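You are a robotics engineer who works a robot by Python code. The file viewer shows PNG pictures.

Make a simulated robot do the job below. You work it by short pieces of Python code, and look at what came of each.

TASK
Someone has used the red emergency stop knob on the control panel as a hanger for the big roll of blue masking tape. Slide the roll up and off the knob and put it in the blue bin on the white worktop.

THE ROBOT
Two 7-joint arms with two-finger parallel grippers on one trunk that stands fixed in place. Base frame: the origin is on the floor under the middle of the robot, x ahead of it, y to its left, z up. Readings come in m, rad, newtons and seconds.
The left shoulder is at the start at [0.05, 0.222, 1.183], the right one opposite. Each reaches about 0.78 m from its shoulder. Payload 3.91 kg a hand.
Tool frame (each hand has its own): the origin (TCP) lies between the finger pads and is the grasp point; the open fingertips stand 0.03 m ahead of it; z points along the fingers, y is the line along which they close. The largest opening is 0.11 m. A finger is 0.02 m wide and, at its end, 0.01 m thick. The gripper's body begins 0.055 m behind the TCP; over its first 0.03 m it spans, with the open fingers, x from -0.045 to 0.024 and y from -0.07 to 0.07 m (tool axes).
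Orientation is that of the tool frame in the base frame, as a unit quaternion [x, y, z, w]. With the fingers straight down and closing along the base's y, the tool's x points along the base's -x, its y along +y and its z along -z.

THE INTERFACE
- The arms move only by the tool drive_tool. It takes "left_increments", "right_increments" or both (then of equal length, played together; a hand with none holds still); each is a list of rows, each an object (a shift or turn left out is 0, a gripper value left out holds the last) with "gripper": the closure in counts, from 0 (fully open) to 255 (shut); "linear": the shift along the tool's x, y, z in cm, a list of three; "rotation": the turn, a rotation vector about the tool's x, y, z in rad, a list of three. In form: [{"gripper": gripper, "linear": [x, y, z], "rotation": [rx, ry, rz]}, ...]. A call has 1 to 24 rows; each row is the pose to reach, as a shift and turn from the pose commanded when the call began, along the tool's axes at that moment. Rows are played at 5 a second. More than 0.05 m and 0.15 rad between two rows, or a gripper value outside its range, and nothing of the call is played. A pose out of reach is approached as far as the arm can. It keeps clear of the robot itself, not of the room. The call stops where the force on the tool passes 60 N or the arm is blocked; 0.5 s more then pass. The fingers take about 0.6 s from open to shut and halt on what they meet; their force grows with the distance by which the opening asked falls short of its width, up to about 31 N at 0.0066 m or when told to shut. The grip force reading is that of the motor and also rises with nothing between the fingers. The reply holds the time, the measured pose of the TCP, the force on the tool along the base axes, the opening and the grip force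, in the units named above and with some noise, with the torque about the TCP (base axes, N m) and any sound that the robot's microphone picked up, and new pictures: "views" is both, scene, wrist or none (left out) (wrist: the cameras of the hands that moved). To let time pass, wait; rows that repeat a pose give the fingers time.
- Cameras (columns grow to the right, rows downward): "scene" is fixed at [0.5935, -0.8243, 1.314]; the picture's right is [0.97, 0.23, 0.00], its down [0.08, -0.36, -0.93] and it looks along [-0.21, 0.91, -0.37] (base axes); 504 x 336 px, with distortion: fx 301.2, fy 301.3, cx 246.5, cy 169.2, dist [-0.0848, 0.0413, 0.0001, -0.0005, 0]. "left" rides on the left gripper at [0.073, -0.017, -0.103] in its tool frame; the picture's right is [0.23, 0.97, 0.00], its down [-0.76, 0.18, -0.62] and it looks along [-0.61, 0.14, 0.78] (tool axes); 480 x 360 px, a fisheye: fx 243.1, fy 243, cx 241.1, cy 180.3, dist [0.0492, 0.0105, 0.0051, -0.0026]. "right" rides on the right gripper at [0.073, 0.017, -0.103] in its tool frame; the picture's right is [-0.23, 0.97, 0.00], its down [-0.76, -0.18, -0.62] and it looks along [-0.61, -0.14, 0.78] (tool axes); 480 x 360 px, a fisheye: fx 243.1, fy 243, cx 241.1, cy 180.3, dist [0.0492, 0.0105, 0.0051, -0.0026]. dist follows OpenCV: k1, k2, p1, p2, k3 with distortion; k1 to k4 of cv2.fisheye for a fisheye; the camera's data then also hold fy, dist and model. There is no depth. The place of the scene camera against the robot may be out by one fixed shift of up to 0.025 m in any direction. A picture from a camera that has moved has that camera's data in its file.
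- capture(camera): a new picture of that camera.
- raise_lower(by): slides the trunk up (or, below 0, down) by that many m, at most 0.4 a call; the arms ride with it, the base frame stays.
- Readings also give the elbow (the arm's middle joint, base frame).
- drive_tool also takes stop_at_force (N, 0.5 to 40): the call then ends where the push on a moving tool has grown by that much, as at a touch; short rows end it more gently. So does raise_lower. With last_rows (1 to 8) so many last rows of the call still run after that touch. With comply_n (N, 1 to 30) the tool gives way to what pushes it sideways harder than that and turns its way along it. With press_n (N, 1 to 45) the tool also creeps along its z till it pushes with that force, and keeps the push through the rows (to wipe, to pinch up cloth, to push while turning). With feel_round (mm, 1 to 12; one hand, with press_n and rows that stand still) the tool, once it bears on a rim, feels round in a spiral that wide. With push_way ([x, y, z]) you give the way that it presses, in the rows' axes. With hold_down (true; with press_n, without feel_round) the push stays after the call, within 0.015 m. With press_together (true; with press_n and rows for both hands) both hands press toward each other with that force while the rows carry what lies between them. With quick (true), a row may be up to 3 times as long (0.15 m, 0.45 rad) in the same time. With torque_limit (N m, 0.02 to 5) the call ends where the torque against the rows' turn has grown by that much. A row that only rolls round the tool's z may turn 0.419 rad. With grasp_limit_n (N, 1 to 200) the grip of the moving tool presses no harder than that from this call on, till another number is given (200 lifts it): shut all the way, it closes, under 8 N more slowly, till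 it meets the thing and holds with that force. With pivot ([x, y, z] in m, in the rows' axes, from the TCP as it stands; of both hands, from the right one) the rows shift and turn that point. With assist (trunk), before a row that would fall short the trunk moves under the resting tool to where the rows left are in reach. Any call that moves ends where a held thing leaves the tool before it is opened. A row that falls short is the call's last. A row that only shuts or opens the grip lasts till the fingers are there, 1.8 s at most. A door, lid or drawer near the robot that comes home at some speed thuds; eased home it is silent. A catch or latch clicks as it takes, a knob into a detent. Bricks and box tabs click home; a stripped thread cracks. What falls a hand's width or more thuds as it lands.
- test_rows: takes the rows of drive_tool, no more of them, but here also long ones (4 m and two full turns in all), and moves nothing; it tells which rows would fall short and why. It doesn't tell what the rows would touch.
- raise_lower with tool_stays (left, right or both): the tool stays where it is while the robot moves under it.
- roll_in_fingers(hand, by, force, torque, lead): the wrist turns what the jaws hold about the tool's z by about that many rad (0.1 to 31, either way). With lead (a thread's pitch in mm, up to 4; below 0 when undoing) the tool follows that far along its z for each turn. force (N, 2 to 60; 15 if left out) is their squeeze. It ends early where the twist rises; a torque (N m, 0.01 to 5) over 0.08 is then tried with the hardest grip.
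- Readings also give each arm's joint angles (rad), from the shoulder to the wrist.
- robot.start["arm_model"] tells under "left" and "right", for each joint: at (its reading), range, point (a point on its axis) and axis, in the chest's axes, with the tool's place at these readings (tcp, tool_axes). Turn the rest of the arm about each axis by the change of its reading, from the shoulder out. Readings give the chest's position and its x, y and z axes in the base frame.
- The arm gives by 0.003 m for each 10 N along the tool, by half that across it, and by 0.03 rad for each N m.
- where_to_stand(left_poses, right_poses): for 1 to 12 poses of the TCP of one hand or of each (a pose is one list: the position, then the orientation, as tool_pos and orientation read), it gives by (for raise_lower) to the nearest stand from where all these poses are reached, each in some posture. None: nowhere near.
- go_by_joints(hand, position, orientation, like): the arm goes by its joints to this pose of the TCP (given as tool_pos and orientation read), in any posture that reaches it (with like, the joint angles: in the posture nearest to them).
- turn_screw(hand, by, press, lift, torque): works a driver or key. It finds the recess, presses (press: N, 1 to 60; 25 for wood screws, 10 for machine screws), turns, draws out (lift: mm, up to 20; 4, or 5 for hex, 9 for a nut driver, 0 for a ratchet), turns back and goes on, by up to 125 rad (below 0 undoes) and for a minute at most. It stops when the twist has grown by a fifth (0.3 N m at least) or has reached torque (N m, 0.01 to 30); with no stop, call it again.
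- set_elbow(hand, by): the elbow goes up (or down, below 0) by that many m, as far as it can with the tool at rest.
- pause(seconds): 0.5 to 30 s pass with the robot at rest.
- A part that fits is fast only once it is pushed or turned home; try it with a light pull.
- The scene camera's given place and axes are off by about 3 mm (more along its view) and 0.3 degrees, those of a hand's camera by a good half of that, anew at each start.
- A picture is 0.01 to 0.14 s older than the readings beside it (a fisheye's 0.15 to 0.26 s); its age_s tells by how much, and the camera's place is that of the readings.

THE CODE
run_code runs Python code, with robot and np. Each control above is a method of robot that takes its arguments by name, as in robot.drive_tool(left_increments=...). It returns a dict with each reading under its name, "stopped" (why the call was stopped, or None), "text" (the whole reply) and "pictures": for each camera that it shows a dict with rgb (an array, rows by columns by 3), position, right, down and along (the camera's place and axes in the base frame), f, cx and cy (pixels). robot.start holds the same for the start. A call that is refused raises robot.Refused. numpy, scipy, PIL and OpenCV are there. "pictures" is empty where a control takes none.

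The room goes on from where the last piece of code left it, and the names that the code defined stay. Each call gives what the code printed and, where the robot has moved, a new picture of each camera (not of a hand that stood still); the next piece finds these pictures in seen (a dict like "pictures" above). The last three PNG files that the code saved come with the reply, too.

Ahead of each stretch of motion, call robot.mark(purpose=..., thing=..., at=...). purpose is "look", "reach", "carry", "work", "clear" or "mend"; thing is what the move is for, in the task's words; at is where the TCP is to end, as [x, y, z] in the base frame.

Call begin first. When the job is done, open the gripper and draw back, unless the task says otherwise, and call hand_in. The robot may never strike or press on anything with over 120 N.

Request:
begin()

```text
The code runs in /workdir/runs/start0.
clock: 0.0
left_tool_pos: [0.3945, 0.0808, 1.2211]
left_orientation: [0.0, 1.0, 0.0, 0.0]
left_wrist_force: [0.0, -0.6, 0.7]
left_moment: [-0.03, 0.01, -0.03]
left_opening: 0.1097
left_grip_force: 0.0
left_joint angles: [1.95, 0.426, -1.293, 1.595, 1.958, -1.976, 1.299]
left_elbow: [0.3072, 0.3283, 1.2913]
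right_tool_pos: [0.3688, -0.2893, 1.2884]
right_orientation: [0.001, 1.0, 0.0, 0.0]
right_wrist_force: [-0.5, -1.0, -0.1]
right_moment: [0.01, -0.01, -0.01]
right_opening: 0.1102
right_grip_force: 0.1
right_joint angles: [-0.278, 2.368, 0.749, 1.592, -0.775, 1.813, -2.597]
right_elbow: [0.1223, -0.4202, 1.3949]
trunk travel left (down, up): [-0.425, 0.057]
chest position: [-0.0001, 0.001, 1.1833]
chest axes: [[1.0, -0.0002, 0.0], [0.0002, 1.0, 0.0], [0.0, 0.0, 1.0]]
at 0 s; pictures: scene, right, left
```

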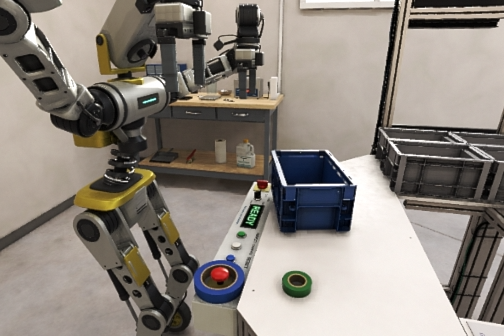

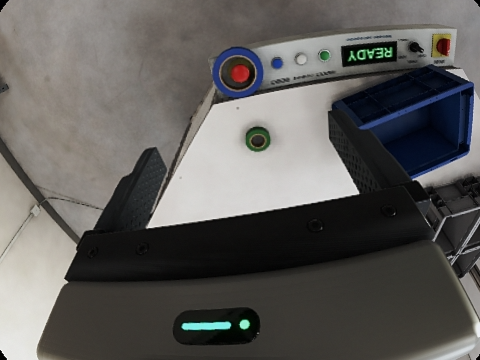

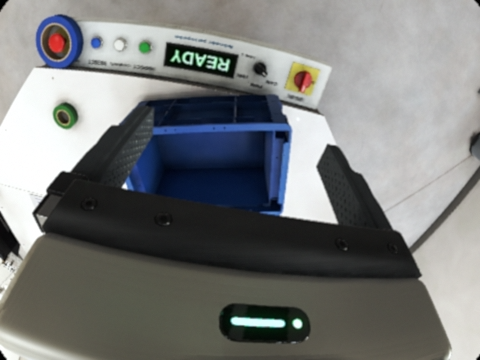

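```python
import cv2, numpy as np
from PIL import Image
print(robot.start.keys())
P=robot.start['pictures']
for k,v in P.items():
    print(k,{a:(b if a!='rgb' else b.shape) for a,b in v.items()})
def crop(p,box,s,name):
    im=Image.fromarray(p['rgb'].astype(np.uint8)).crop(box)
    im=im.resize((im.width*s,im.height*s),Image.LANCZOS); im.save(name)
crop(P['scene'],(170,130,380,336),5,'a.png')
crop(P['right'],(190,10,480,200),4,'b.png')
crop(P['left'],(20,0,360,230),3,'c.png')
print(robot.start['arm_model'])
```

```text
dict_keys(['stopped', 'text', 'clock', 'left_tool_pos', 'left_orientation', 'left_wrist_force', 'left_moment', 'left_opening', 'left_grip_force', 'left_joint angles', 'left_elbow', 'right_tool_pos', 'right_orientation', 'right_wrist_force', 'right_moment', 'right_opening', 'right_grip_force', 'right_joint angles', 'right_elbow', 'trunk travel left (down, up)', 'chest position', 'chest axes', 'pictures', 'arm_model'])
scene {'position': array([ 0.5935, -0.8243,  1.314 ]), 'right': array([0.9735, 0.2288, 0.    ]), 'down': array([ 0.084 , -0.3573, -0.9302]), 'along': array([-0.2128,  0.9056, -0.367 ]), 'f': 301.2, 'cx': 246.5, 'cy': 169.2, 'fy': 301.3, 'dist': array([-0.0848,  0.0413,  0.0001, -0.0005,  0.    ]), 'model': 'radial', 'age_s': 0.022, 'rgb': (336, 504, 3)}
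right {'position': array([ 0.2952, -0.2721,  1.3903]), 'right': array([2.275e-01, 9.737e-01, 7.000e-04]), 'down': array([ 0.7617, -0.1784,  0.6229]), 'along': array([ 0.6066, -0.1412, -0.7823]), 'f': 243.1, 'cx': 241.1, 'cy': 180.3, 'fy': 243.0, 'dist': array([ 0.0492,  0.0105,  0.0051, -0.0026]), 'model': 'fisheye', 'age_s': 0.212, 'rgb': (360, 480, 3)}
left {'position': array([0.3232, 0.0647, 1.3233]), 'right': array([-0.2255,  0.9742, -0.0017]), 'down': array([0.7609, 0.1772, 0.6242]), 'along': array([ 0.6084,  0.1395, -0.7812]), 'f': 243.1, 'cx': 241.1, 'cy': 180.3, 'fy': 243.0, 'dist': array([ 0.0492,  0.0105,  0.0051, -0.0026]), 'model': 'fisheye', 'age_s': 0.232, 'rgb': (360, 480, 3)}
{'left': {'at': [1.94936, 0.42673, -1.29259, 1.59523, 1.95756, -1.97519, 1.29852], 'range': [[-1.15192, 2.96706], [-0.40143, 2.56563], [-2.56563, 2.56563], [0.03491, 2.51327], [-2.86234, 2.86234], [-2.00713, 2.00713], [-3.00197, 3.00197]], 'point': [[0.05, 0.1578, 0.0], [0.05, 0.2222, 0.0], [0.1255, 0.2592, 0.03], [0.3071, 0.3279, 0.1082], [0.347, 0.2542, 0.1514], [0.3954, 0.0808, 0.2285], [0.3954, 0.0808, 0.1735]], 'axis': [[0.0, -1.0, 0.0], [-0.3695, 0.0, 0.9292], [-0.8459, -0.4139, -0.3364], [0.4609, -0.25, -0.8515], [-0.2475, 0.8852, -0.3938], [-0.9631, -0.2691, 0.0006], [0.0005, 0.0005, 1.0]], 'slides': [False, False, False, False, False, False, False], 'tcp': [0.3954, 0.0807, 0.0385], 'tool_axes': [[-1.0, -0.0002, 0.0005], [-0.0002, 1.0, -0.0005], [-0.0005, -0.0005, -1.0]]}, 'right': {'at': [-0.27681, 2.36824, 0.74805, 1.59226, -0.77458, 1.81427, -2.59688], 'range': [[-1.15192, 2.96706], [-0.40143, 2.56563], [-2.56563, 2.56563], [0.03491, 2.51327], [-2.86234, 2.86234], [-2.00713, 2.00713], [-3.00197, 3.00197]], 'point': [[0.05, -0.1578, 0.0], [0.05, -0.2222, 0.0], [0.0675, -0.2846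, 0.0615], [0.1249, -0.4204, 0.21], [0.2057, -0.3879, 0.2461], [0.3684, -0.2897, 0.2935], [0.3684, -0.2897, 0.2385]], 'axis': [[0.0, -1.0, 0.0], [-0.9619, 0.0, 0.2733], [0.1956, -0.6985, 0.6883], [-0.5144, 0.5245, 0.6785], [0.8306, 0.5016, 0.2419], [-0.5169, 0.856, -0.0002], [0.0009, 0.0003, -1.0]], 'slides': [False, False, False, False, False, False, False], 'tcp': [0.3685, -0.2896, 0.1035], 'tool_axes': [[-1.0, 0.0016, -0.0009], [0.0016, 1.0, 0.0003], [0.0009, 0.0003, -1.0]]}}
at 0 s; pictures: a.png, b.png, c.png
```

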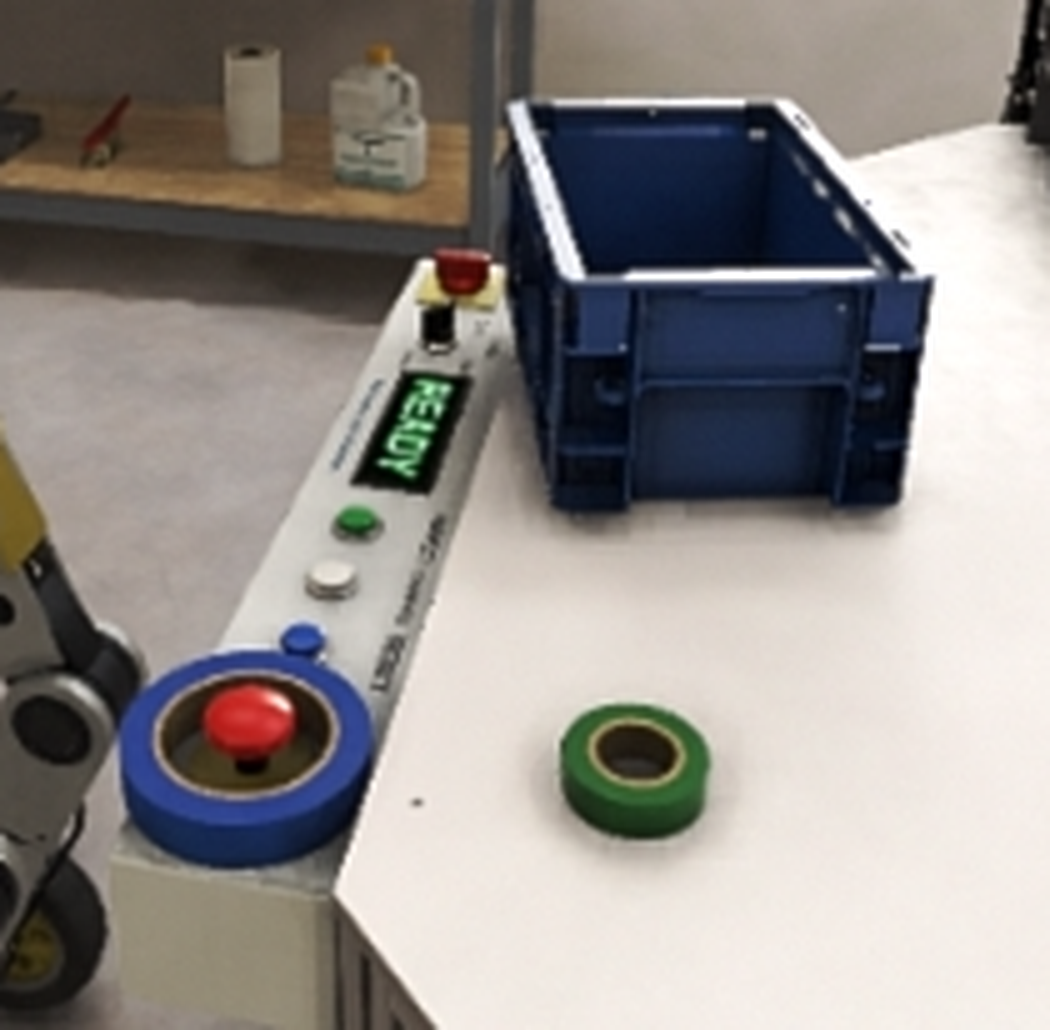

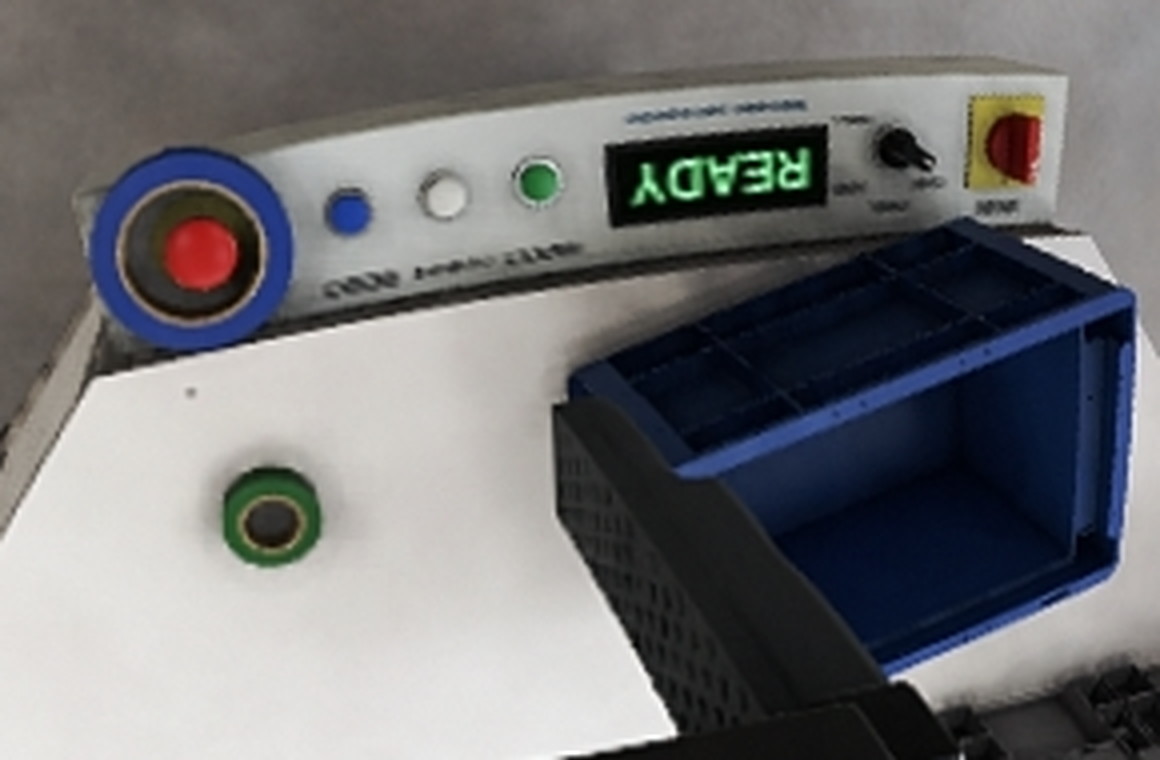

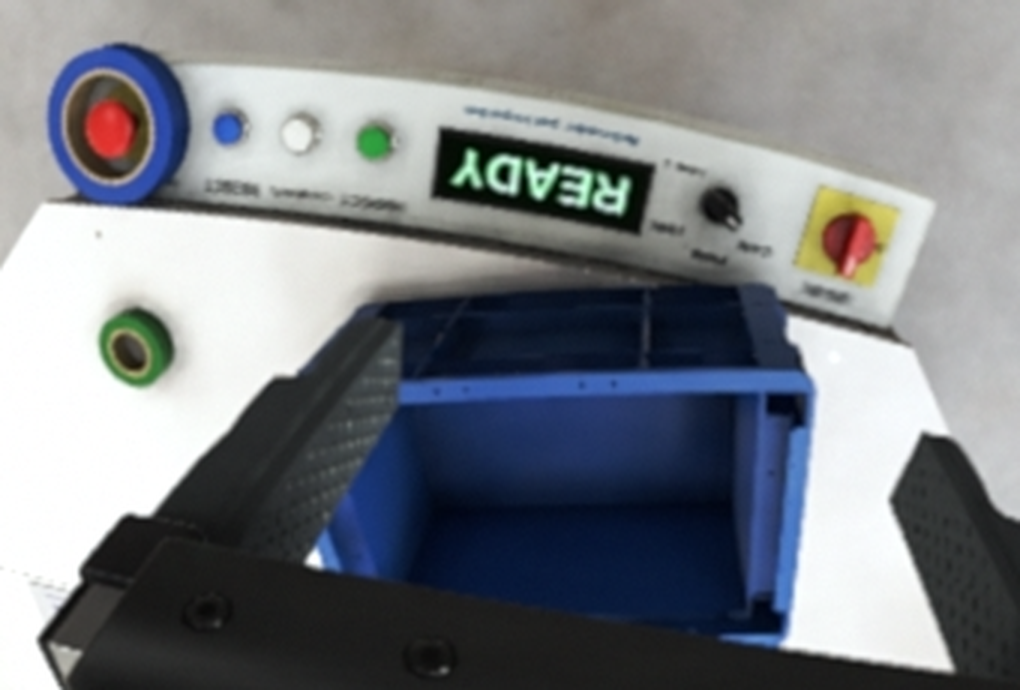

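```python
def KD(p):
    K=np.array([[p['f'],0,p['cx']],[0,p['fy'],p['cy']],[0,0,1.]]); return K,np.array(p['dist'],float)
def Rm(p): return np.stack([p['right'],p['down'],p['along']],1)
def ray(p,uv):
    K,D=KD(p); a=np.array(uv,float).reshape(-1,1,2)
    if p['model']=='fisheye': n=cv2.fisheye.undistortPoints(a,K,D)
    else: n=cv2.undistortPoints(a,K,D)
    n=n.reshape(-1,2); d=np.c_[n,np.ones(len(n))]@Rm(p).T
    d/=np.linalg.norm(d,axis=1,keepdims=True)
    return d if np.ndim(uv)>1 else d[0]
def proj(p,X):
    K,D=KD(p); Xc=(np.atleast_2d(X)-p['position'])@Rm(p)
    if p['model']=='fisheye': u,_=cv2.fisheye.projectPoints(Xc.reshape(-1,1,3),np.zeros(3),np.zeros(3),K,D)
    else: u,_=cv2.projectPoints(Xc.reshape(-1,1,3),np.zeros(3),np.zeros(3),K,D)
    return u.reshape(-1,2)
def tri(obs):
    A=np.zeros((3,3));b=np.zeros(3)
    for p,uv in obs:
        d=ray(p,uv);M=np.eye(3)-np.outer(d,d);A+=M;b+=M@p['position']
    X=np.linalg.solve(A,b)
    return X.round(4),[np.round(proj(p,X)[0]-uv,1).tolist() for p,uv in obs]
def onz(p,uv,z):
    d=ray(p,uv); return p['position']+d*((z-p['position'][2])/d[...,2])[...,None] if d.ndim>1 else p['position']+d*(z-p['position'][2])/d[2]
S,R,L=P['scene'],P['right'],P['left']
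s=lambda x,y:(170+(x+.5)/5-.5,130+(y+.5)/5-.5)
r=lambda x,y:(190+(x+.5)/4-.5,10+(y+.5)/4-.5)
l=lambda x,y:(20+(x+.5)/3-.5,(y+.5)/3-.5)
F={'knob':(s(250,717),r(200,254),l(110,130)),
'blue':(s(303,636),r(348,214),l(227,128)),
'white':(s(331,575),r(445,197),l(297,135)),
'green':(s(356,518),r(539,183),l(373,142)),
'groll':(s(636,750),r(272,522),l(130,352)),
'dot':(s(417,802),r(191,392),l(99,234)),
'corner':(s(337,893),r(95,378),l(44,203)),
'rollc':(s(246,732),r(190,254),l(107,127)),
'binc_farleft':(s(510,102),r(1132,292),l(812,374)),
}
for k,(a,b,c) in F.items():
    print(k,tri([(S,a),(R,b),(L,c)]),'RL',tri([(R,b),(L,c)]))
crop(S,(185,245,265,325),12,'a.png')
crop(R,(200,35,280,115),12,'b.png')
crop(L,(25,5,105,85),12,'c.png')
```

```text
knob (array([ 0.4179, -0.3079,  0.8497]), [[3.6, -1.0], [-1.9, -1.0], [0.0, -2.1]]) RL (array([ 0.4205, -0.3042,  0.8548]), [[0.1, 0.3], [0.0, -0.4]])
blue (array([ 0.4169, -0.2221,  0.8299]), [[2.9, -0.9], [-1.6, -1.1], [0.0, -1.8]]) RL (array([ 0.4194, -0.2194,  0.8346]), [[0.0, 0.1], [0.0, -0.1]])
white (array([ 0.4172, -0.1669,  0.8298]), [[2.8, -1.2], [-2.0, -1.0], [0.4, -2.1]]) RL (array([ 0.4194, -0.1642,  0.8368]), [[0.0, 0.3], [0.1, -0.4]])
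green (array([ 0.4168, -0.1113,  0.8303]), [[2.6, -1.1], [-1.8, -1.3], [0.3, -1.8]]) RL (array([ 0.4191, -0.1092,  0.8367]), [[-0.0, 0.1], [0.0, -0.1]])
groll (array([ 0.5882, -0.3017,  0.861 ]), [[2.7, -1.7], [-1.4, -0.7], [0.3, -1.6]]) RL (array([ 0.5883, -0.2985,  0.8671]), [[0.0, 0.2], [0.0, -0.3]])
dot (array([ 0.5001, -0.3329,  0.8415]), [[3.5, -1.4], [-1.7, -1.0], [0.2, -1.8]]) RL (array([ 0.5016, -0.3289,  0.8475]), [[0.0, 0.2], [0.0, -0.2]])
corner (array([ 0.4789, -0.3871,  0.8392]), [[3.7, -1.5], [-2.0, -0.7], [0.3, -1.8]]) RL (array([ 0.48  , -0.3816,  0.8468]), [[0.1, 0.3], [0.0, -0.3]])
rollc (array([ 0.4173, -0.3136,  0.8457]), [[3.4, -1.0], [-1.9, -1.1], [0.1, -1.8]]) RL (array([ 0.4197, -0.3097,  0.8512]), [[0.0, 0.1], [0.0, -0.2]])
binc_farleft (array([0.4556, 0.1693, 0.9959]), [[1.7, -1.1], [-1.0, -2.3], [-0.3, -1.3]]) RL (array([0.4579, 0.1696, 0.9991]), [[-0.1, -0.7], [-0.2, 1.0]])
at 0 s; pictures: a.png, b.png, c.png
```

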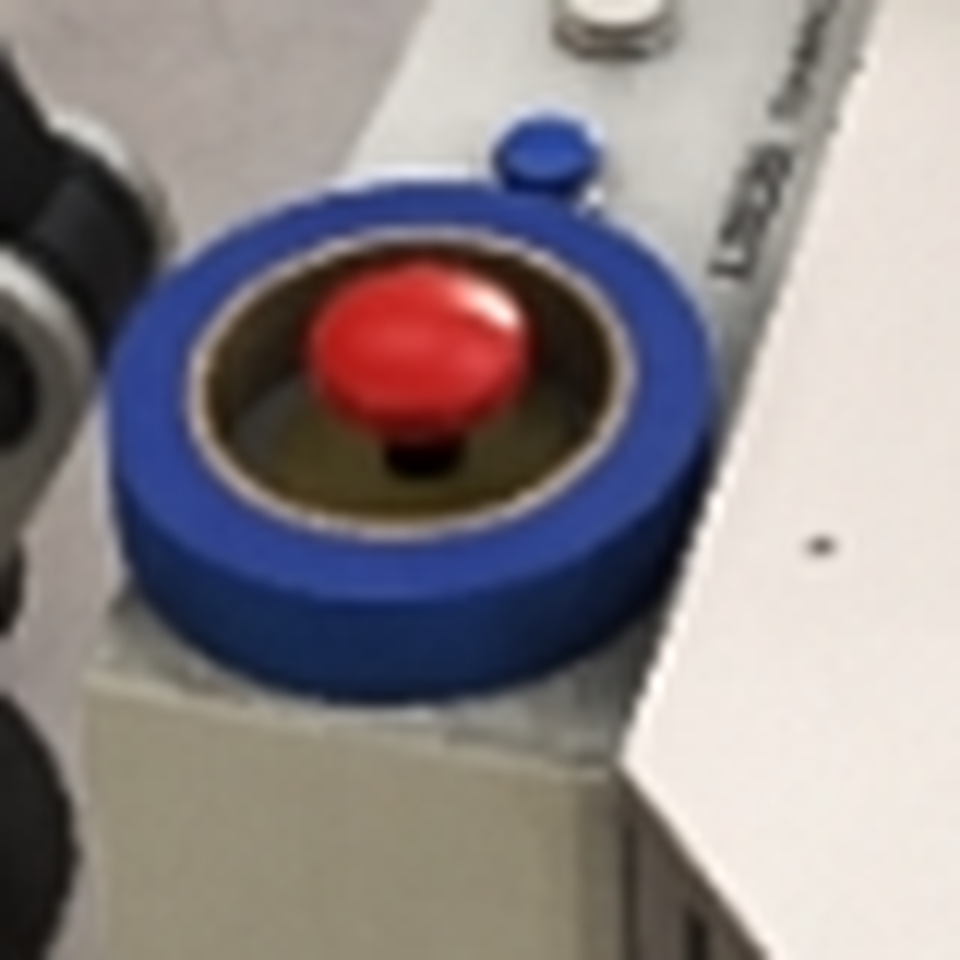

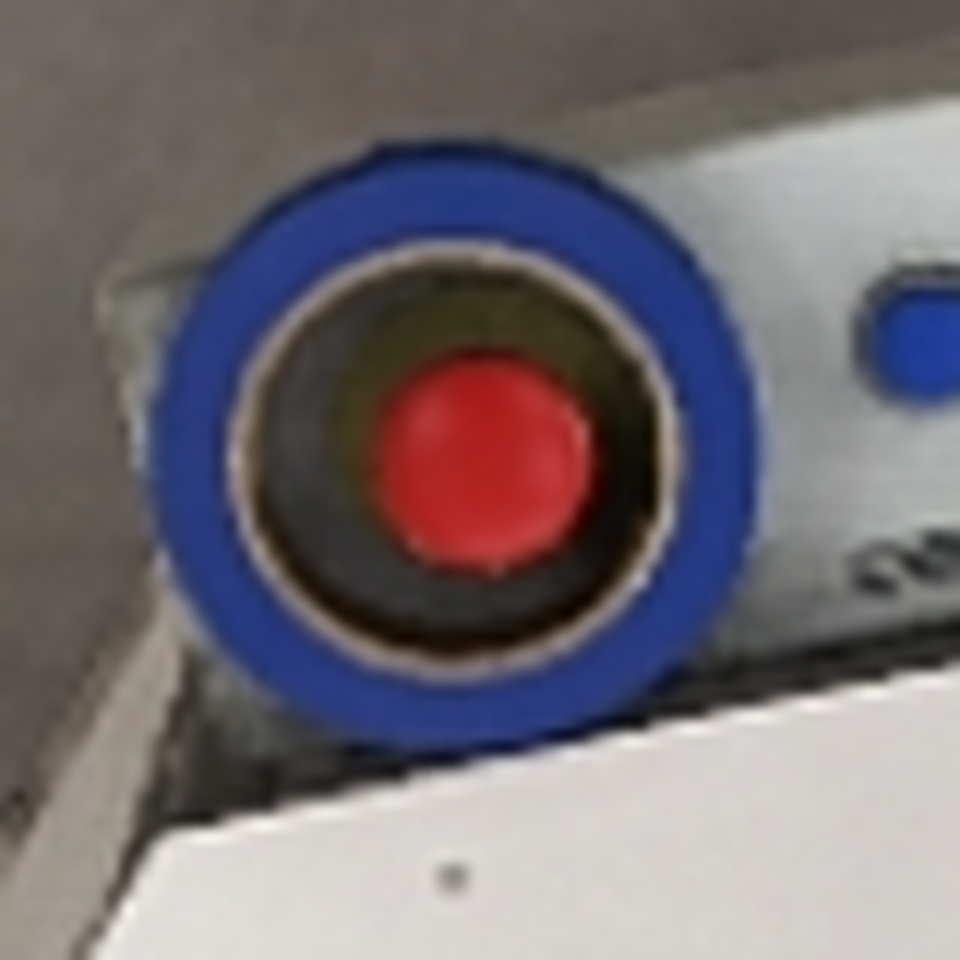

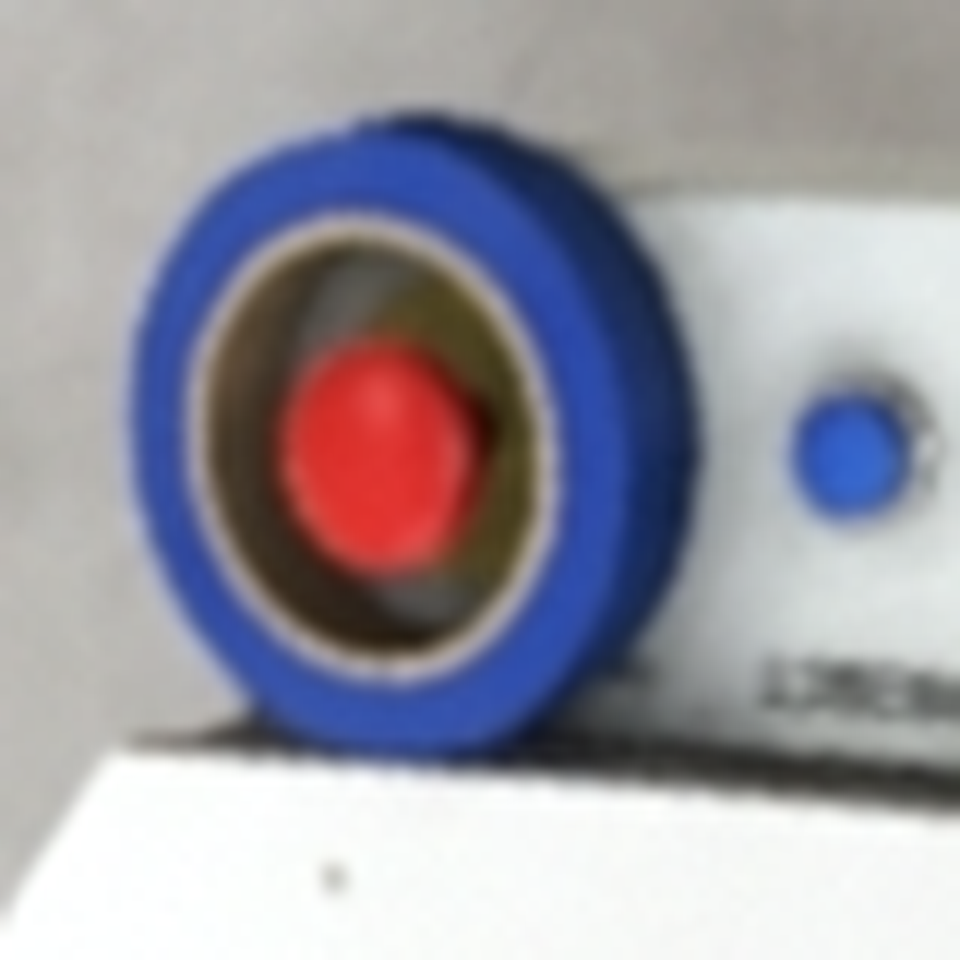

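```python
from scipy.optimize import least_squares
# scene shift
Xs={k:tri([(R,b),(L,c)])[0] for k,(a,b,c) in F.items()}
def res(t):
    S2=dict(S);S2['position']=S['position']+t
    return np.concatenate([proj(S2,Xs[k])[0]-F[k][0] for k in F])
o=least_squares(res,np.zeros(3));print(o.x,np.round(o.fun,1))
S2=dict(S);S2['position']=S['position']+o.x; shift=o.x
s12=lambda x,y:(185+(x+.5)/12-.5,245+(y+.5)/12-.5)
r12=lambda x,y:(200+(x+.5)/12-.5,35+(y+.5)/12-.5)
l12=lambda x,y:(25+(x+.5)/12-.5,5+(y+.5)/12-.5)
core=[(S2,[s12(*q) for q in [(197,385),(410,233),(625,372),(400,528),(260,280),(560,272),(570,470),(250,480)]]),
(R,[r12(*q) for q in [(238,460),(455,252),(672,460),(455,668),(300,312),(610,315),(610,610),(300,607)]]),
(L,[l12(*q) for q in [(195,420),(350,222),(548,470),(390,675),(245,275),(490,305),(505,615),(250,585)]])]
outer=[(S2,[s12(*q) for q in [(108,400),(410,182),(718,380),(390,600),(180,255),(640,255),(620,530),(180,535)]]),
(R,[r12(*q) for q in [(150,460),(762,460),(455,160),(240,665),(670,670),(240,250)]]),
(L,[l12(*q) for q in [(130,420),(350,128),(635,470),(200,215),(205,640),(540,245),(570,680)]])]
def fit(x):
    c=x[:3];n=np.array([x[3],x[4],1]);n/=np.linalg.norm(n);out=[]
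    for data,rad in((core,x[5]),(outer,x[6])):
        for p,uv in data:
            d=ray(p,uv);t=((c-p['position'])@n)/(d@n);X=p['position']+d*t[:,None]
            out+=list(np.linalg.norm(X-c,axis=1)-rad)
    return np.array(out)*1000
o=least_squares(fit,[.42,-.31,.85,0,0,.04,.056]);print(o.x.round(4),o.fun.round(1))
zt=o.x[2]
print('knob R',[onz(R,r12(*q),0.853).round(4) for q in[(373,460),(597,460),(485,355),(485,572)]])
for z in (0.81,0.82,0.825,0.83): print(z,'bottom',[np.linalg.norm((onz(S2,s12(*q),z)-o.x[:3])[:2]).round(4) for q in[(385,702),(200,650),(580,655)]])
print('panel corner',tri([(S2,s12(88,675)),(R,r12(100,295))]))
print('panel far corner',tri([(S2,s(420,262)),(R,r(1066,76)),(L,l(934,202))]))
print('display',tri([(S2,s(352,484)),(R,r(604,145)),(L,l(440,127))]),tri([(S2,s(430,494)),(R,r(611,228)),(L,l(431,197))]))
print('worktop edge',[onz(R,r12(*q),.847).round(4) for q in[(160,835),(450,772),(950,670)]])
for nm,q in dict(nl=(565,279),nr=(932,276),fr=(785,100),fl=(510,102)).items(): print(nm,onz(S2,s(*q),0.997).round(3))
for nm,q in dict(nl=(553,508),nr=(902,503)).items(): print(nm,onz(S2,s(*q),0.847).round(3))
```

```text
[0.00639569 0.01533717 0.00098309] [ 0.3  0.7 -0.   0.7  0.1 -0.5  0.1 -0.4 -0.5 -0.1  0.2  0.2 -0.1 -0.7
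  0.1  0.5 -0.1 -0.5]
[ 0.4198 -0.3088  0.8529  0.0324  0.0041  0.0395  0.0557] [ 0.2  0.2 -0.5 -0.3  0.3 -0.5 -1.3 -0.4  0.2  0.5 -0.2 -0.1  0.8  0.1
  0.3  0.2 -0.1  0.4 -0.6  1.6 -0.1 -0.9  0.2  0.   0.1 -0.5  0.6  0.5
  1.1 -1.8 -0.9  0.8  0.   0.   0.9  0.2  0.7  0.1 -0.7  0.3  1.3 -2.2
  0.3 -2.1  1.2]
knob R [array([ 0.415 , -0.3232,  0.853 ]), array([ 0.4243, -0.2836,  0.853 ]), array([ 0.4006, -0.2989,  0.853 ]), array([ 0.4406, -0.3083,  0.853 ])]
0.81 bottom [np.float64(0.0377), np.float64(0.0463), np.float64(0.0405)]
0.82 bottom [np.float64(0.0473), np.float64(0.051), np.float64(0.0479)]
0.825 bottom [np.float64(0.0521), np.float64(0.0539), np.float64(0.0519)]
0.83 bottom [np.float64(0.0569), np.float64(0.0571), np.float64(0.0561)]
panel corner (array([ 0.3771, -0.3673,  0.8258]), [[-0.1, 0.0], [0.1, 0.1]])
panel far corner (array([0.3768, 0.2663, 0.8283]), [[0.1, -0.3], [-0.7, 0.0], [0.5, -0.2]])
display (array([ 0.4046, -0.0662,  0.8294]), [[-0.3, -0.0], [-0.0, 0.5], [0.2, -0.1]]) (array([ 0.4529, -0.0667,  0.8305]), [[-0.0, -0.2], [-0.4, 0.1], [0.3, -0.0]])
worktop edge [array([ 0.4789, -0.3826,  0.847 ]), array([ 0.4798, -0.3245,  0.847 ]), array([ 0.4799, -0.2266,  0.847 ])]
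nl [ 0.53  -0.112  0.997]
nr [ 0.714 -0.066  0.997]
fr [0.644 0.22  0.997]
fl [0.458 0.17  0.997]
nl [ 0.528 -0.091  0.847]
nr [ 0.72  -0.044  0.847]
at 0 s; pictures: none, as the robot has not moved
```

```python
def avg(cam,n=6):
    ps=[robot.capture(camera=cam) for _ in range(n)]
    ps=[q['pictures'][cam] if 'pictures' in q else q for q in ps]
    p=dict(ps[-1]);p['rgb']=np.mean([q['rgb'] for q in ps],0);return p
Sa=avg('scene');Ra=avg('right');La=avg('left')
Sa['position']=Sa['position']+shift
def gam(p,g):
    q=dict(p);q['rgb']=255*(p['rgb']/255.)**g;return q
crop(gam(Sa,.7),(130,0,290,110),8,'a.png')
crop(gam(La,.6),(110,85,310,225),6,'b.png')
crop(gam(Ra,.6),(320,55,480,195),7,'c.png')
print(proj(Sa,[[0.3688,-0.2893,1.2884],[0.3688,-0.3443,1.2584],[0.3688,-0.2343,1.2584],Ra['position'],[0.3945,0.0808,1.2211],La['position']]))
```

```text
[[186.8728262   67.82448341]
 [174.40030033  88.50431344]
 [199.20208313  82.13321406]
 [149.19600089   8.30315069]
 [247.71539288  85.27119378]
 [222.09906675  48.76545042]]
at 0 s; pictures: a.png, b.png, c.png
```

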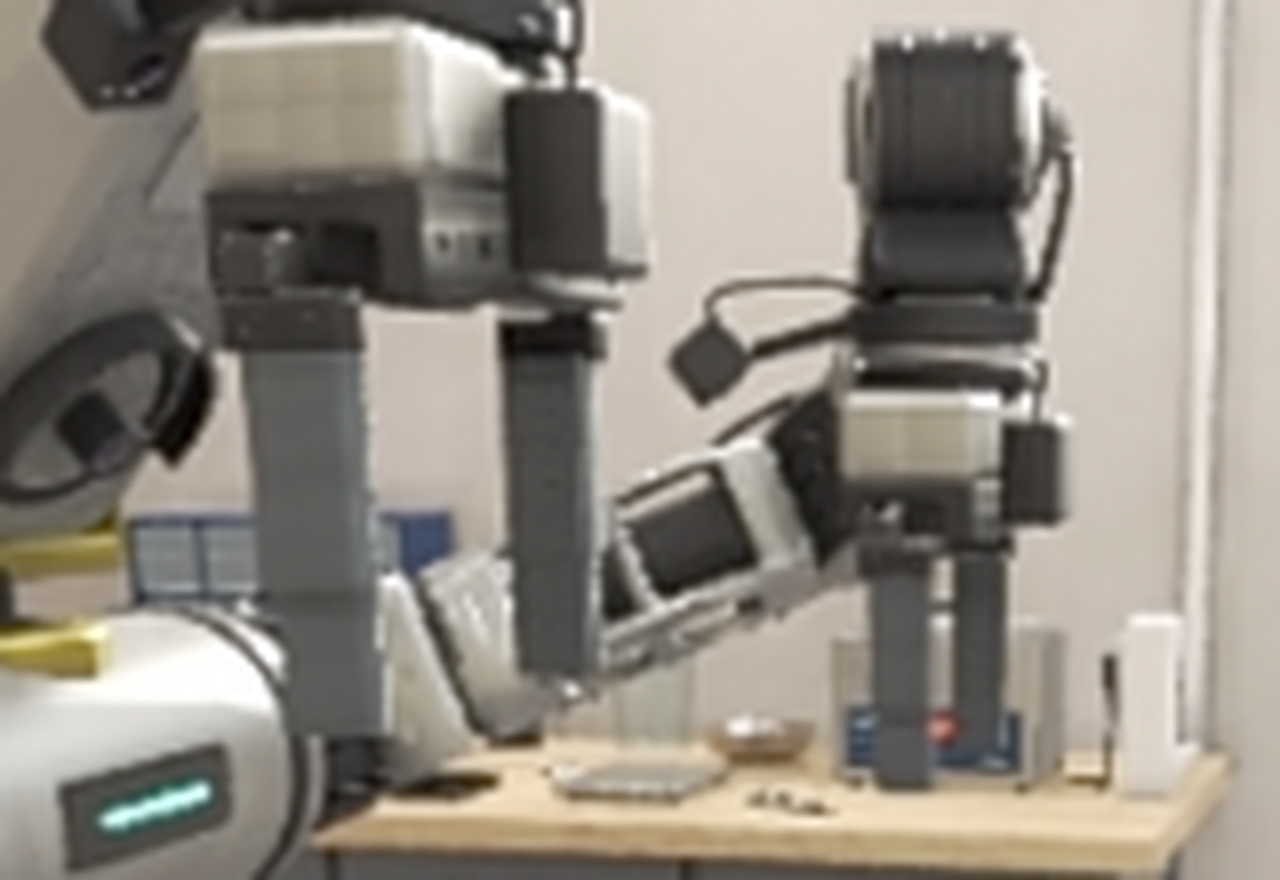

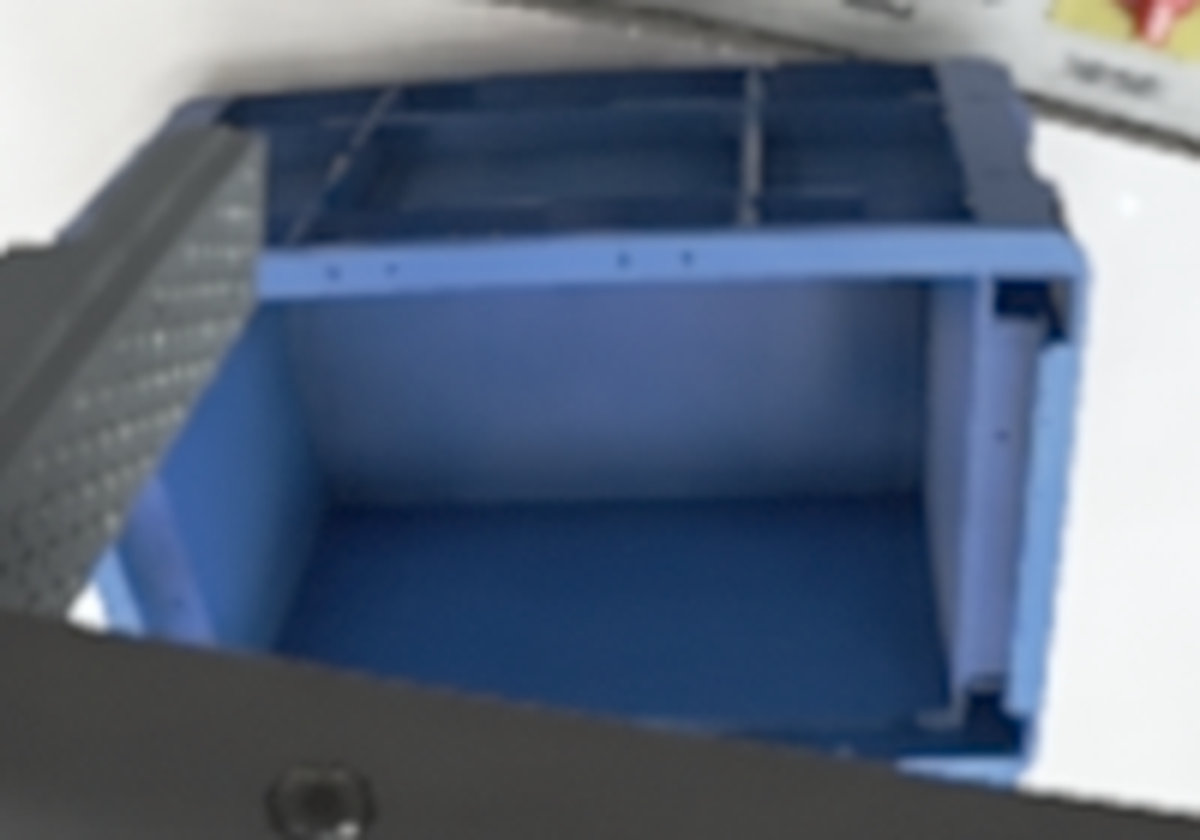

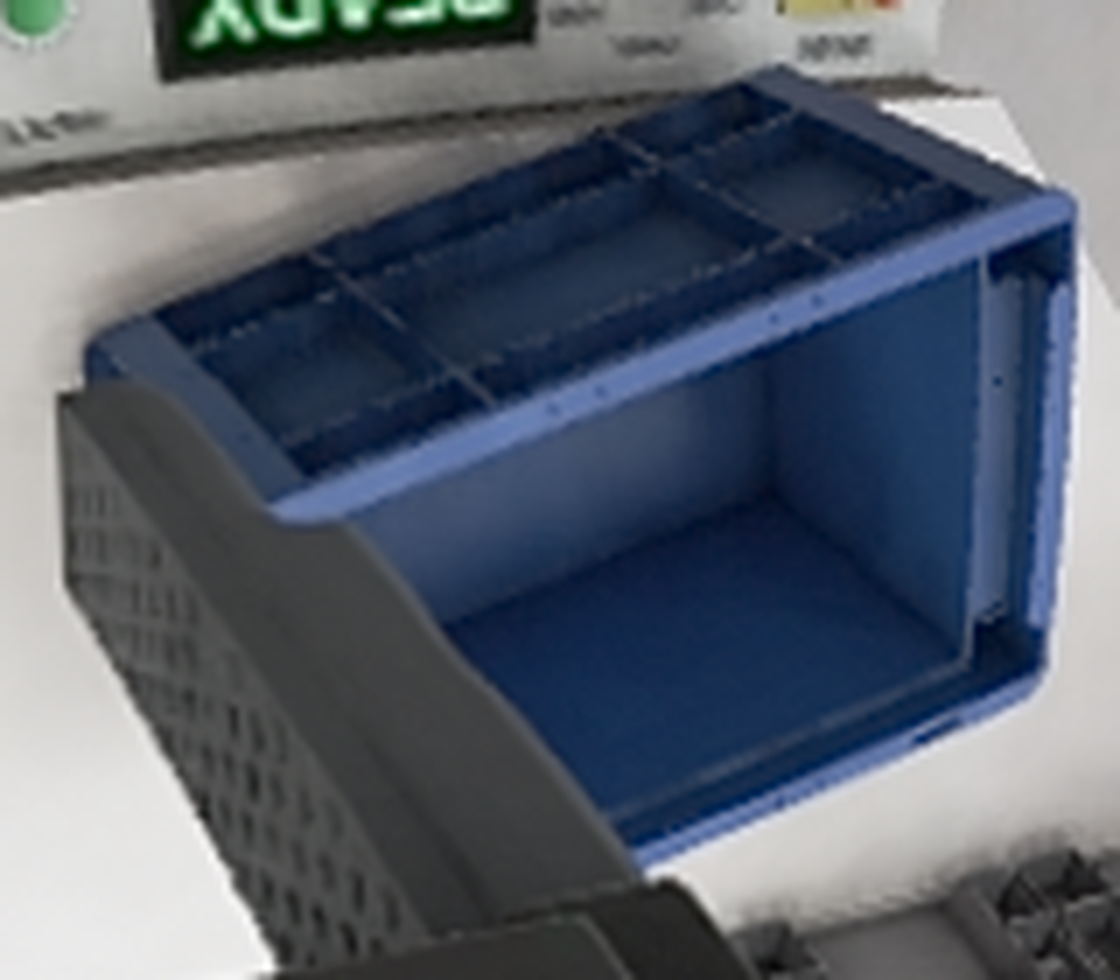

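```python
from scipy.spatial.transform import Rotation as Ro
r7=lambda x,y:(320+(x+.5)/7-.5,55+(y+.5)/7-.5)
l6=lambda x,y:(110+(x+.5)/6-.5,85+(y+.5)/6-.5)
T0=np.array(robot.start['right_tool_pos']);R0=Ro.from_quat(robot.start['right_orientation']).as_matrix()
def ontool(p,uv,ax,val,T,Rt):
    o=(p['position']-T)@Rt;d=ray(p,uv)@Rt;return (o+d*(val-o[ax])/d[ax]).round(4)
for q in [(57,400),(100,385),(130,385),(160,395),(215,440),(270,510),(350,527),(480,680),(540,730),(635,860),(200,560),(420,900)]:
    print(q,ontool(Ra,r7(*q),0,0.01,T0,R0))
print('tip far',ontool(Ra,r7(63,585),0,-0.01,T0,R0))
B={'rimdot1':((333,272),(555,410)),'rimdot2':((392,268),(601,391)),'rimdot3':((623,260),(775,318)),'rimdot4':((687,258),(818,301)),
'floor_fl':((920,492),(775,490)),'ledge_dot':((1001,436),(998,381)),'ledge_fr':((958,718),(967,662)),'outer_fr':((1025,785),(1045,685)),'outer_fl':((1085,240),(1078,200))}
for k,(a,b) in B.items(): print(k,tri([(La,l6(*a)),(Ra,r7(*b))]))
print('floor nl',[onz(La,l6(328,505),z).round(4) for z in(.852,.865)])
print('rim inner',[onz(La,l6(*q),.997).round(4) for q in[(270,302),(600,285),(975,277),(900,760)]])
print('rim inner R',[onz(Ra,r7(*q),.997).round(4) for q in[(360,520),(980,255),(640,848),(1000,685)]])
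print('ledge near',[onz(La,l6(*q),.982).round(4) for q in[(160,485),(215,635)]],[onz(La,l6(*q),.997).round(4) for q in[(118,550),(145,630)]])
```

```text
(57, 400) [0.01   0.0557 0.031 ]
(100, 385) [0.01   0.0602 0.0326]
(130, 385) [0.01   0.0626 0.0317]
(160, 395) [0.01   0.0643 0.0288]
(215, 440) [0.01   0.0655 0.0191]
(270, 510) [0.01   0.0651 0.0066]
(350, 527) [0.01   0.0698 0.0024]
(480, 680) [ 0.01    0.0695 -0.0185]
(540, 730) [ 0.01    0.0707 -0.0245]
(635, 860) [ 0.01    0.0701 -0.0373]
(200, 560) [0.01   0.0573 0.0013]
(420, 900) [ 0.01    0.0564 -0.037 ]
tip far [-0.01    0.0562  0.0334]
rimdot1 (array([ 0.5076, -0.0121,  0.9982]), [[-0.0, 0.3], [-0.1, -0.3]])
rimdot2 (array([0.5039, 0.003 , 0.9976]), [[-0.1, 0.4], [-0.1, -0.3]])
rimdot3 (array([0.4886, 0.0604, 0.9986]), [[0.0, -0.0], [-0.0, 0.0]])
rimdot4 (array([0.485 , 0.0758, 0.9982]), [[0.0, 0.0], [-0.0, -0.0]])
floor_fl (array([0.627 , 0.1857, 0.8686]), [[-0.0, 0.1], [-0.0, -0.1]])
ledge_dot (array([0.5263, 0.1719, 0.9836]), [[-0.0, 0.1], [-0.0, -0.1]])
ledge_fr (array([0.6352, 0.1929, 0.9835]), [[-0.0, 0.6], [-0.1, -0.4]])
outer_fr (array([0.6368, 0.2142, 1.0051]), [[0.0, -0.5], [0.1, 0.4]])
outer_fl (array([0.4573, 0.1688, 1.0025]), [[-0.3, 1.2], [-0.1, -1.0]])
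floor nl [array([ 0.6977, -0.0436,  0.852 ]), array([ 0.6874, -0.0406,  0.865 ])]
rim inner [array([ 0.5197, -0.0288,  0.997 ]), array([0.4976, 0.0559, 0.997 ]), array([0.4742, 0.1467, 0.997 ]), array([0.6436, 0.1748, 0.997 ])]
rim inner R [array([ 0.5339, -0.0708,  0.997 ]), array([0.4764, 0.1381, 0.997 ]), array([0.6782, 0.0506, 0.997 ]), array([0.6384, 0.1992, 0.997 ])]
ledge near [array([ 0.5984, -0.0667,  0.982 ]), array([ 0.656 , -0.0504,  0.982 ])] [array([ 0.614 , -0.0757,  0.997 ]), array([ 0.645 , -0.0688,  0.997 ])]
at 0 s; pictures: none, as the robot has not moved
```

```python
from scipy.spatial.transform import Slerp
u=np.array([-0.249,0.9685,0]);u/=np.linalg.norm(u);v=np.array([u[1],-u[0],0]);ez=np.array([0,0,1.])
th=np.radians(12)
tz=v*np.sin(th)-ez*np.cos(th);tx=v*np.cos(th)+ez*np.sin(th);ty=np.cross(tz,tx)
RG=np.stack([tx,ty,tz],1);qG=Ro.from_matrix(RG).as_quat()
C=np.array([0.4198,-0.3088,0.853])
pad=C-u*0.0468;pad[2]=0.845
G=pad-tz*0.0205
print('grasp',G,'tip',G+tz*.03)
PRE=G+ez*0.065
PL=0.575*v-0.12*u+ez*0.903
def mkrows(T,Rt,poses):
    out=[]
    for p,Rr,g in poses:
        d={'linear':((np.array(p)-T)@Rt*100).tolist(),'rotation':Ro.from_matrix(Rt.T@Rr).as_rotvec().tolist()}
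        if g is not None:d['gripper']=int(round(g))
        out.append(d)
    return out
def ease(n,k=3):
    w=np.minimum(1,np.minimum(np.arange(1,n+1),np.arange(n,0,-1))/k);return np.cumsum(w)/w.sum()
sl=Slerp([0,1],Ro.from_matrix([R0,RG]))
print(Ro.from_matrix(RG@R0.T).as_rotvec())
app=[(T0+(PRE-T0)*a,sl(a).as_matrix(),181*min(1,a*1.3)) for a in ease(22,3)]
rows_app=mkrows(T0,R0,app)
print(robot.test_rows(right_increments=rows_app)['text'])
full=app[1::2]+[(G,RG,None),(G+ez*.1,RG,None),(G+ez*.2,RG,None),((G+PL)/2*[1,1,0]+ez*1.08,RG,None),(PL*[1,1,0]+ez*1.07,RG,None),(PL+ez*.08,RG,None),(PL,RG,None),(PL-ez*.015,RG,None)]
print(robot.test_rows(right_increments=mkrows(T0,R0,full))['text'])
print(robot.where_to_stand(right_poses=[list(G)+list(qG),list(PL)+list(qG),list(PL+ez*.17)+list(qG)]))
```

```text
grasp [ 0.42732529 -0.35518724  0.86505203] tip [ 0.43336619 -0.35363414  0.8357076 ]
[ 0.30206798  0.03790246 -2.87325783]
every row is in reach
right hand would fall short: row 16, 17, 18, 19 (row 16: joint 1, 2 at its end (1 is at the shoulder); short by 0.182 m and 0.0 rad; another posture of the arm reaches the last pose; with assist the robot looks for a place from which the rows are in reach)
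{'stopped': None, 'text': 'by: None', 'by': None, 'pictures': {}}
at 0 s; pictures: scene
```

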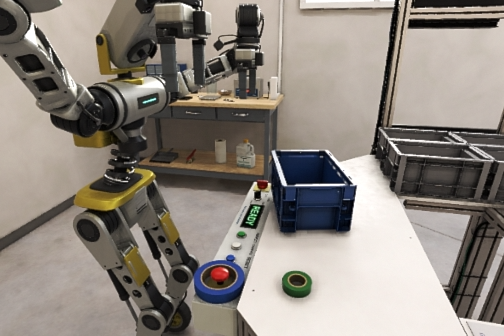

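```python
M=robot.start['arm_model']['right'];chest=np.array(robot.start['chest position'])
q0=np.array(M['at']);rng=np.array(M['range']);pts=np.array(M['point']);axs=np.array(M['axis']);axs/=np.linalg.norm(axs,axis=1,keepdims=True)
TA=np.array(M['tool_axes']).T
def fk(q,dz=0):
    Rr=np.eye(3);t=np.zeros(3);J=[]
    for i in range(7):
        J.append(Rr@pts[i]+t+chest+ez*dz)
        Ri=Ro.from_rotvec(axs[i]*(q[i]-q0[i])).as_matrix()
        t=t+Rr@(pts[i]-Ri@pts[i]);Rr=Rr@Ri
    return Rr@np.array(M['tcp'])+t+chest+ez*dz,Rr@TA,np.array(J)
def ik(p,Rr,qi,dz=0,w=1e-3):
    def f(q):
        a,b,_=fk(q,dz);return np.r_[a-p,0.2*Ro.from_matrix(b@Rr.T).as_rotvec(),w*(q-qi)]
    o=least_squares(f,np.clip(qi,rng[:,0]+.03,rng[:,1]-.03),bounds=(rng[:,0]+.02,rng[:,1]-.02))
    return o.x,np.linalg.norm(o.fun[:6])
rs=np.random.RandomState(0)
for nm,p in(('PRE',PRE),('over',PL*[1,1,0]+ez*1.07),('PL',PL)):
    print(nm);sols=[]
    for i in range(25):
        q,e=ik(p,RG,rs.uniform(rng[:,0],rng[:,1]),w=1e-4)
        if e<.001:sols.append(q)
    for q in sorted(sols,key=lambda q:q[0]):print(q.round(2),fk(q)[2][3].round(3))
for ps in([G],[PL],[PL+ez*.17],[G,PL]):
    print(robot.where_to_stand(right_poses=[list(p)+list(qG) for p in ps])['text'])
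```

```text
PRE
[-1.11  1.9   0.78  1.89  1.52 -1.   -2.77] [ 0.155 -0.498  1.22 ]
[-0.91  2.    0.51  1.89 -1.53  0.88  0.38] [ 0.166 -0.488  1.251]
[-0.72  2.55 -0.07  1.89 -0.78  0.34 -0.02] [ 0.228 -0.39   1.354]
[ 0.39  0.99 -0.27  1.89  1.06 -1.68 -2.96] [ 0.131 -0.466  1.034]
[ 0.55  1.16 -0.56  1.89 -1.95  1.5   0.26] [ 0.131 -0.49   1.083]
[ 0.6   1.19 -0.63  1.89 -1.92  1.47  0.28] [ 0.132 -0.493  1.093]
[ 0.64  1.21 -0.68  1.89  1.23 -1.45 -2.86] [ 0.132 -0.495  1.098]
[ 0.82 -0.36  0.92  1.89  2.42  1.99 -1.3 ] [ 0.266 -0.132  0.998]
[ 0.85 -0.38  0.96  1.89 -0.76 -1.96  1.81] [ 0.27  -0.126  1.006]
[ 0.85 -0.38  0.96  1.89 -0.76 -1.96  1.81] [ 0.27  -0.126  1.006]
[ 0.85 -0.38  0.96  1.89 -0.76 -1.96  1.81] [ 0.27  -0.126  1.006]
[ 0.85 -0.38  0.96  1.89  2.38  1.96 -1.34] [ 0.27  -0.126  1.007]
[ 0.85 -0.38  0.96  1.89  2.38  1.96 -1.34] [ 0.27  -0.126  1.007]
[ 1.08  1.31 -1.23  1.89  1.34 -1.29 -2.81] [ 0.137 -0.504  1.144]
[ 1.14  1.31 -1.29  1.89 -1.79  1.27  0.34] [ 0.138 -0.504  1.148]
[ 1.62  1.31 -1.86  1.89 -1.71  1.15  0.36] [ 0.145 -0.504  1.182]
[ 1.89 -0.38  2.18  1.89  1.65  1.05 -1.75] [ 0.321 -0.126  1.262]
over
[ 1.33 -0.31 -0.41  0.77 -2.84  1.87  0.31] [ 0.327 -0.122  1.134]
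[ 1.33 -0.31 -0.41  0.77 -2.84  1.87  0.31] [ 0.327 -0.122  1.134]
[ 1.4  -0.2  -0.73  0.77  0.67 -1.81 -2.71] [ 0.337 -0.149  1.15 ]
[ 1.59 -0.08 -1.26  0.77  1.24 -1.62 -2.58] [ 0.345 -0.178  1.194]
[ 1.87 -0.09 -1.95  0.77 -1.19  1.34  0.56] [ 0.334 -0.176  1.262]
[ 1.96 -0.14 -2.21  0.77  2.24 -1.24 -2.64] [ 0.324 -0.163  1.284]
[ 2.02 -0.19 -2.38  0.77 -0.7   1.19  0.44] [ 0.317 -0.151  1.295]
PL
[ 1.05 -0.26 -0.56  0.74 -2.84  1.55  0.32] [ 0.305 -0.134  1.055]
[ 1.05 -0.26 -0.56  0.74 -2.84  1.55  0.32] [ 0.305 -0.134  1.055]
[ 1.25 -0.1  -1.22  0.74 -2.17  1.4   0.54] [ 0.331 -0.173  1.097]
[ 1.67 -0.2  -2.38  0.74 -0.95  0.95  0.53] [ 0.339 -0.149  1.198]
[ 1.71 -0.25 -2.55  0.74 -0.74  0.9   0.48] [ 0.335 -0.136  1.208]
by: 0.0
by: -0.1
by: None
by: -0.1
at 0 s; pictures: scene
```

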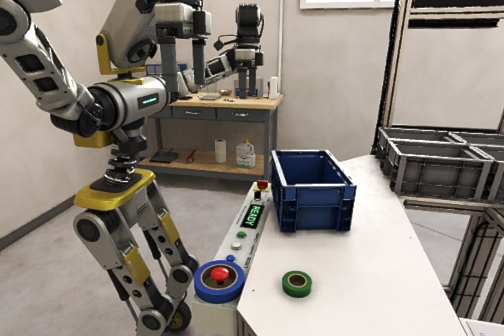

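```python
TL=np.array(robot.start['left_tool_pos']);qL=list(robot.start['left_orientation'])
def ori(thd,yaw=0):
    t=np.radians(thd);z=v*np.sin(t)-ez*np.cos(t);x=v*np.cos(t)+ez*np.sin(t)
    return Ro.from_rotvec(ez*np.radians(yaw)).as_matrix()@np.stack([x,np.cross(z,x),z],1)
for dz in(0,.06,.12,.17):
    p=PL+ez*dz
    a=robot.where_to_stand(right_poses=[list(p)+list(qG)])['by']
    b=robot.where_to_stand(right_poses=[list(p)+list(qG)],left_poses=[list(TL+[-.04,.15,0])+qL])['by']
    c=robot.where_to_stand(right_poses=[list(p-u*.03)+list(qG)])['by']
    d=robot.where_to_stand(right_poses=[list(p)+list(Ro.from_matrix(ori(18)).as_quat())])['by']
    e=robot.where_to_stand(right_poses=[list(p-u*.1+v*.02)+list(qG)])['by']
    print(dz,a,b,c,d,e)
```

```text
0 -0.1 -0.1 -0.1 -0.1 None
0.06 0.0 0.0 0.0 0.0 None
0.12 0.0 0.0 0.0 0.0 None
0.17 None None 0.0 0.0 None
at 0 s; pictures: scene
```

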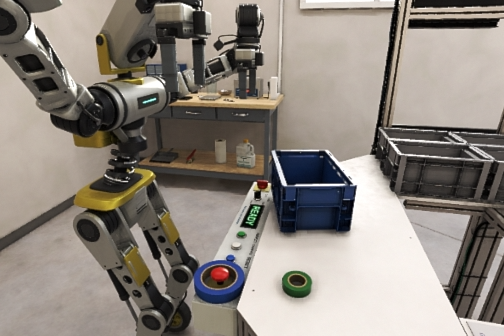

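```python
HI=G+ez*0.11
for like in([0.6,1.19,-0.63,1.89,-1.92,1.47,0.28],[0.9,1.28,-1.0,1.89,-1.85,1.35,0.32]):
    qh,e=ik(HI,RG,np.array(like));print(qh.round(2),e)
    for a in np.linspace(0,1,11):
        p,Rr,J=fk(q0+(qh-q0)*a);print(round(a,1),p.round(3),Rr[:,2].round(2),'elbow',J[3].round(3))
```

```text
[ 0.69  1.2  -0.59  1.92 -1.86  1.59  0.29] 1.2163665209550292e-06
0.0 [ 0.368 -0.289  1.287] [ 0.  0. -1.] elbow [ 0.125 -0.419  1.393]
0.1 [ 0.366 -0.345  1.271] [ 0.05 -0.01 -1.  ] elbow [ 0.101 -0.445  1.373]
0.2 [ 0.361 -0.394  1.247] [ 0.08 -0.01 -1.  ] elbow [ 0.081 -0.468  1.348]
0.3 [ 0.356 -0.433  1.215] [ 0.1  -0.01 -1.  ] elbow [ 0.067 -0.487  1.318]
0.4 [ 0.352 -0.459  1.177] [ 0.11 -0.   -0.99] elbow [ 0.058 -0.501  1.286]
0.5 [ 0.354 -0.472  1.135] [ 0.11  0.01 -0.99] elbow [ 0.056 -0.512  1.251]
0.6 [ 0.36  -0.472  1.093] [ 0.11  0.02 -0.99] elbow [ 0.061 -0.518  1.216]
0.7 [ 0.372 -0.459  1.054] [ 0.12  0.04 -0.99] elbow [ 0.072 -0.519  1.182]
0.8 [ 0.388 -0.434  1.02 ] [ 0.13  0.04 -0.99] elbow [ 0.089 -0.515  1.151]
0.9 [ 0.407 -0.399  0.993] [ 0.16  0.05 -0.99] elbow [ 0.111 -0.507  1.125]
1.0 [ 0.427 -0.355  0.975] [ 0.2   0.05 -0.98] elbow [ 0.138 -0.495  1.103]
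[ 0.97  1.29 -0.95  1.92 -1.77  1.46  0.32] 1.026392742647271e-06
0.0 [ 0.368 -0.289  1.287] [ 0.  0. -1.] elbow [ 0.125 -0.419  1.393]
0.1 [ 0.365 -0.348  1.273] [ 0.06 -0.01 -1.  ] elbow [ 0.096 -0.444  1.376]
0.2 [ 0.358 -0.4    1.25 ] [ 0.1  -0.01 -1.  ] elbow [ 0.073 -0.465  1.353]
0.3 [ 0.351 -0.441  1.217] [ 0.12 -0.   -0.99] elbow [ 0.055 -0.484  1.325]
0.4 [ 0.347 -0.468  1.178] [ 0.13  0.01 -0.99] elbow [ 0.045 -0.498  1.293]
0.5 [ 0.349 -0.48   1.135] [ 0.13  0.03 -0.99] elbow [ 0.043 -0.509  1.26 ]
0.6 [ 0.356 -0.478  1.091] [ 0.13  0.04 -0.99] elbow [ 0.049 -0.516  1.228]
0.7 [ 0.37  -0.462  1.052] [ 0.14  0.06 -0.99] elbow [ 0.062 -0.519  1.198]
0.8 [ 0.388 -0.434  1.018] [ 0.15  0.06 -0.99] elbow [ 0.082 -0.518  1.172]
0.9 [ 0.408 -0.398  0.993] [ 0.17  0.06 -0.98] elbow [ 0.107 -0.512  1.152]
1.0 [ 0.427 -0.355  0.975] [ 0.2   0.05 -0.98] elbow [ 0.137 -0.503  1.138]
at 0 s; pictures: none, as the robot has not moved
```

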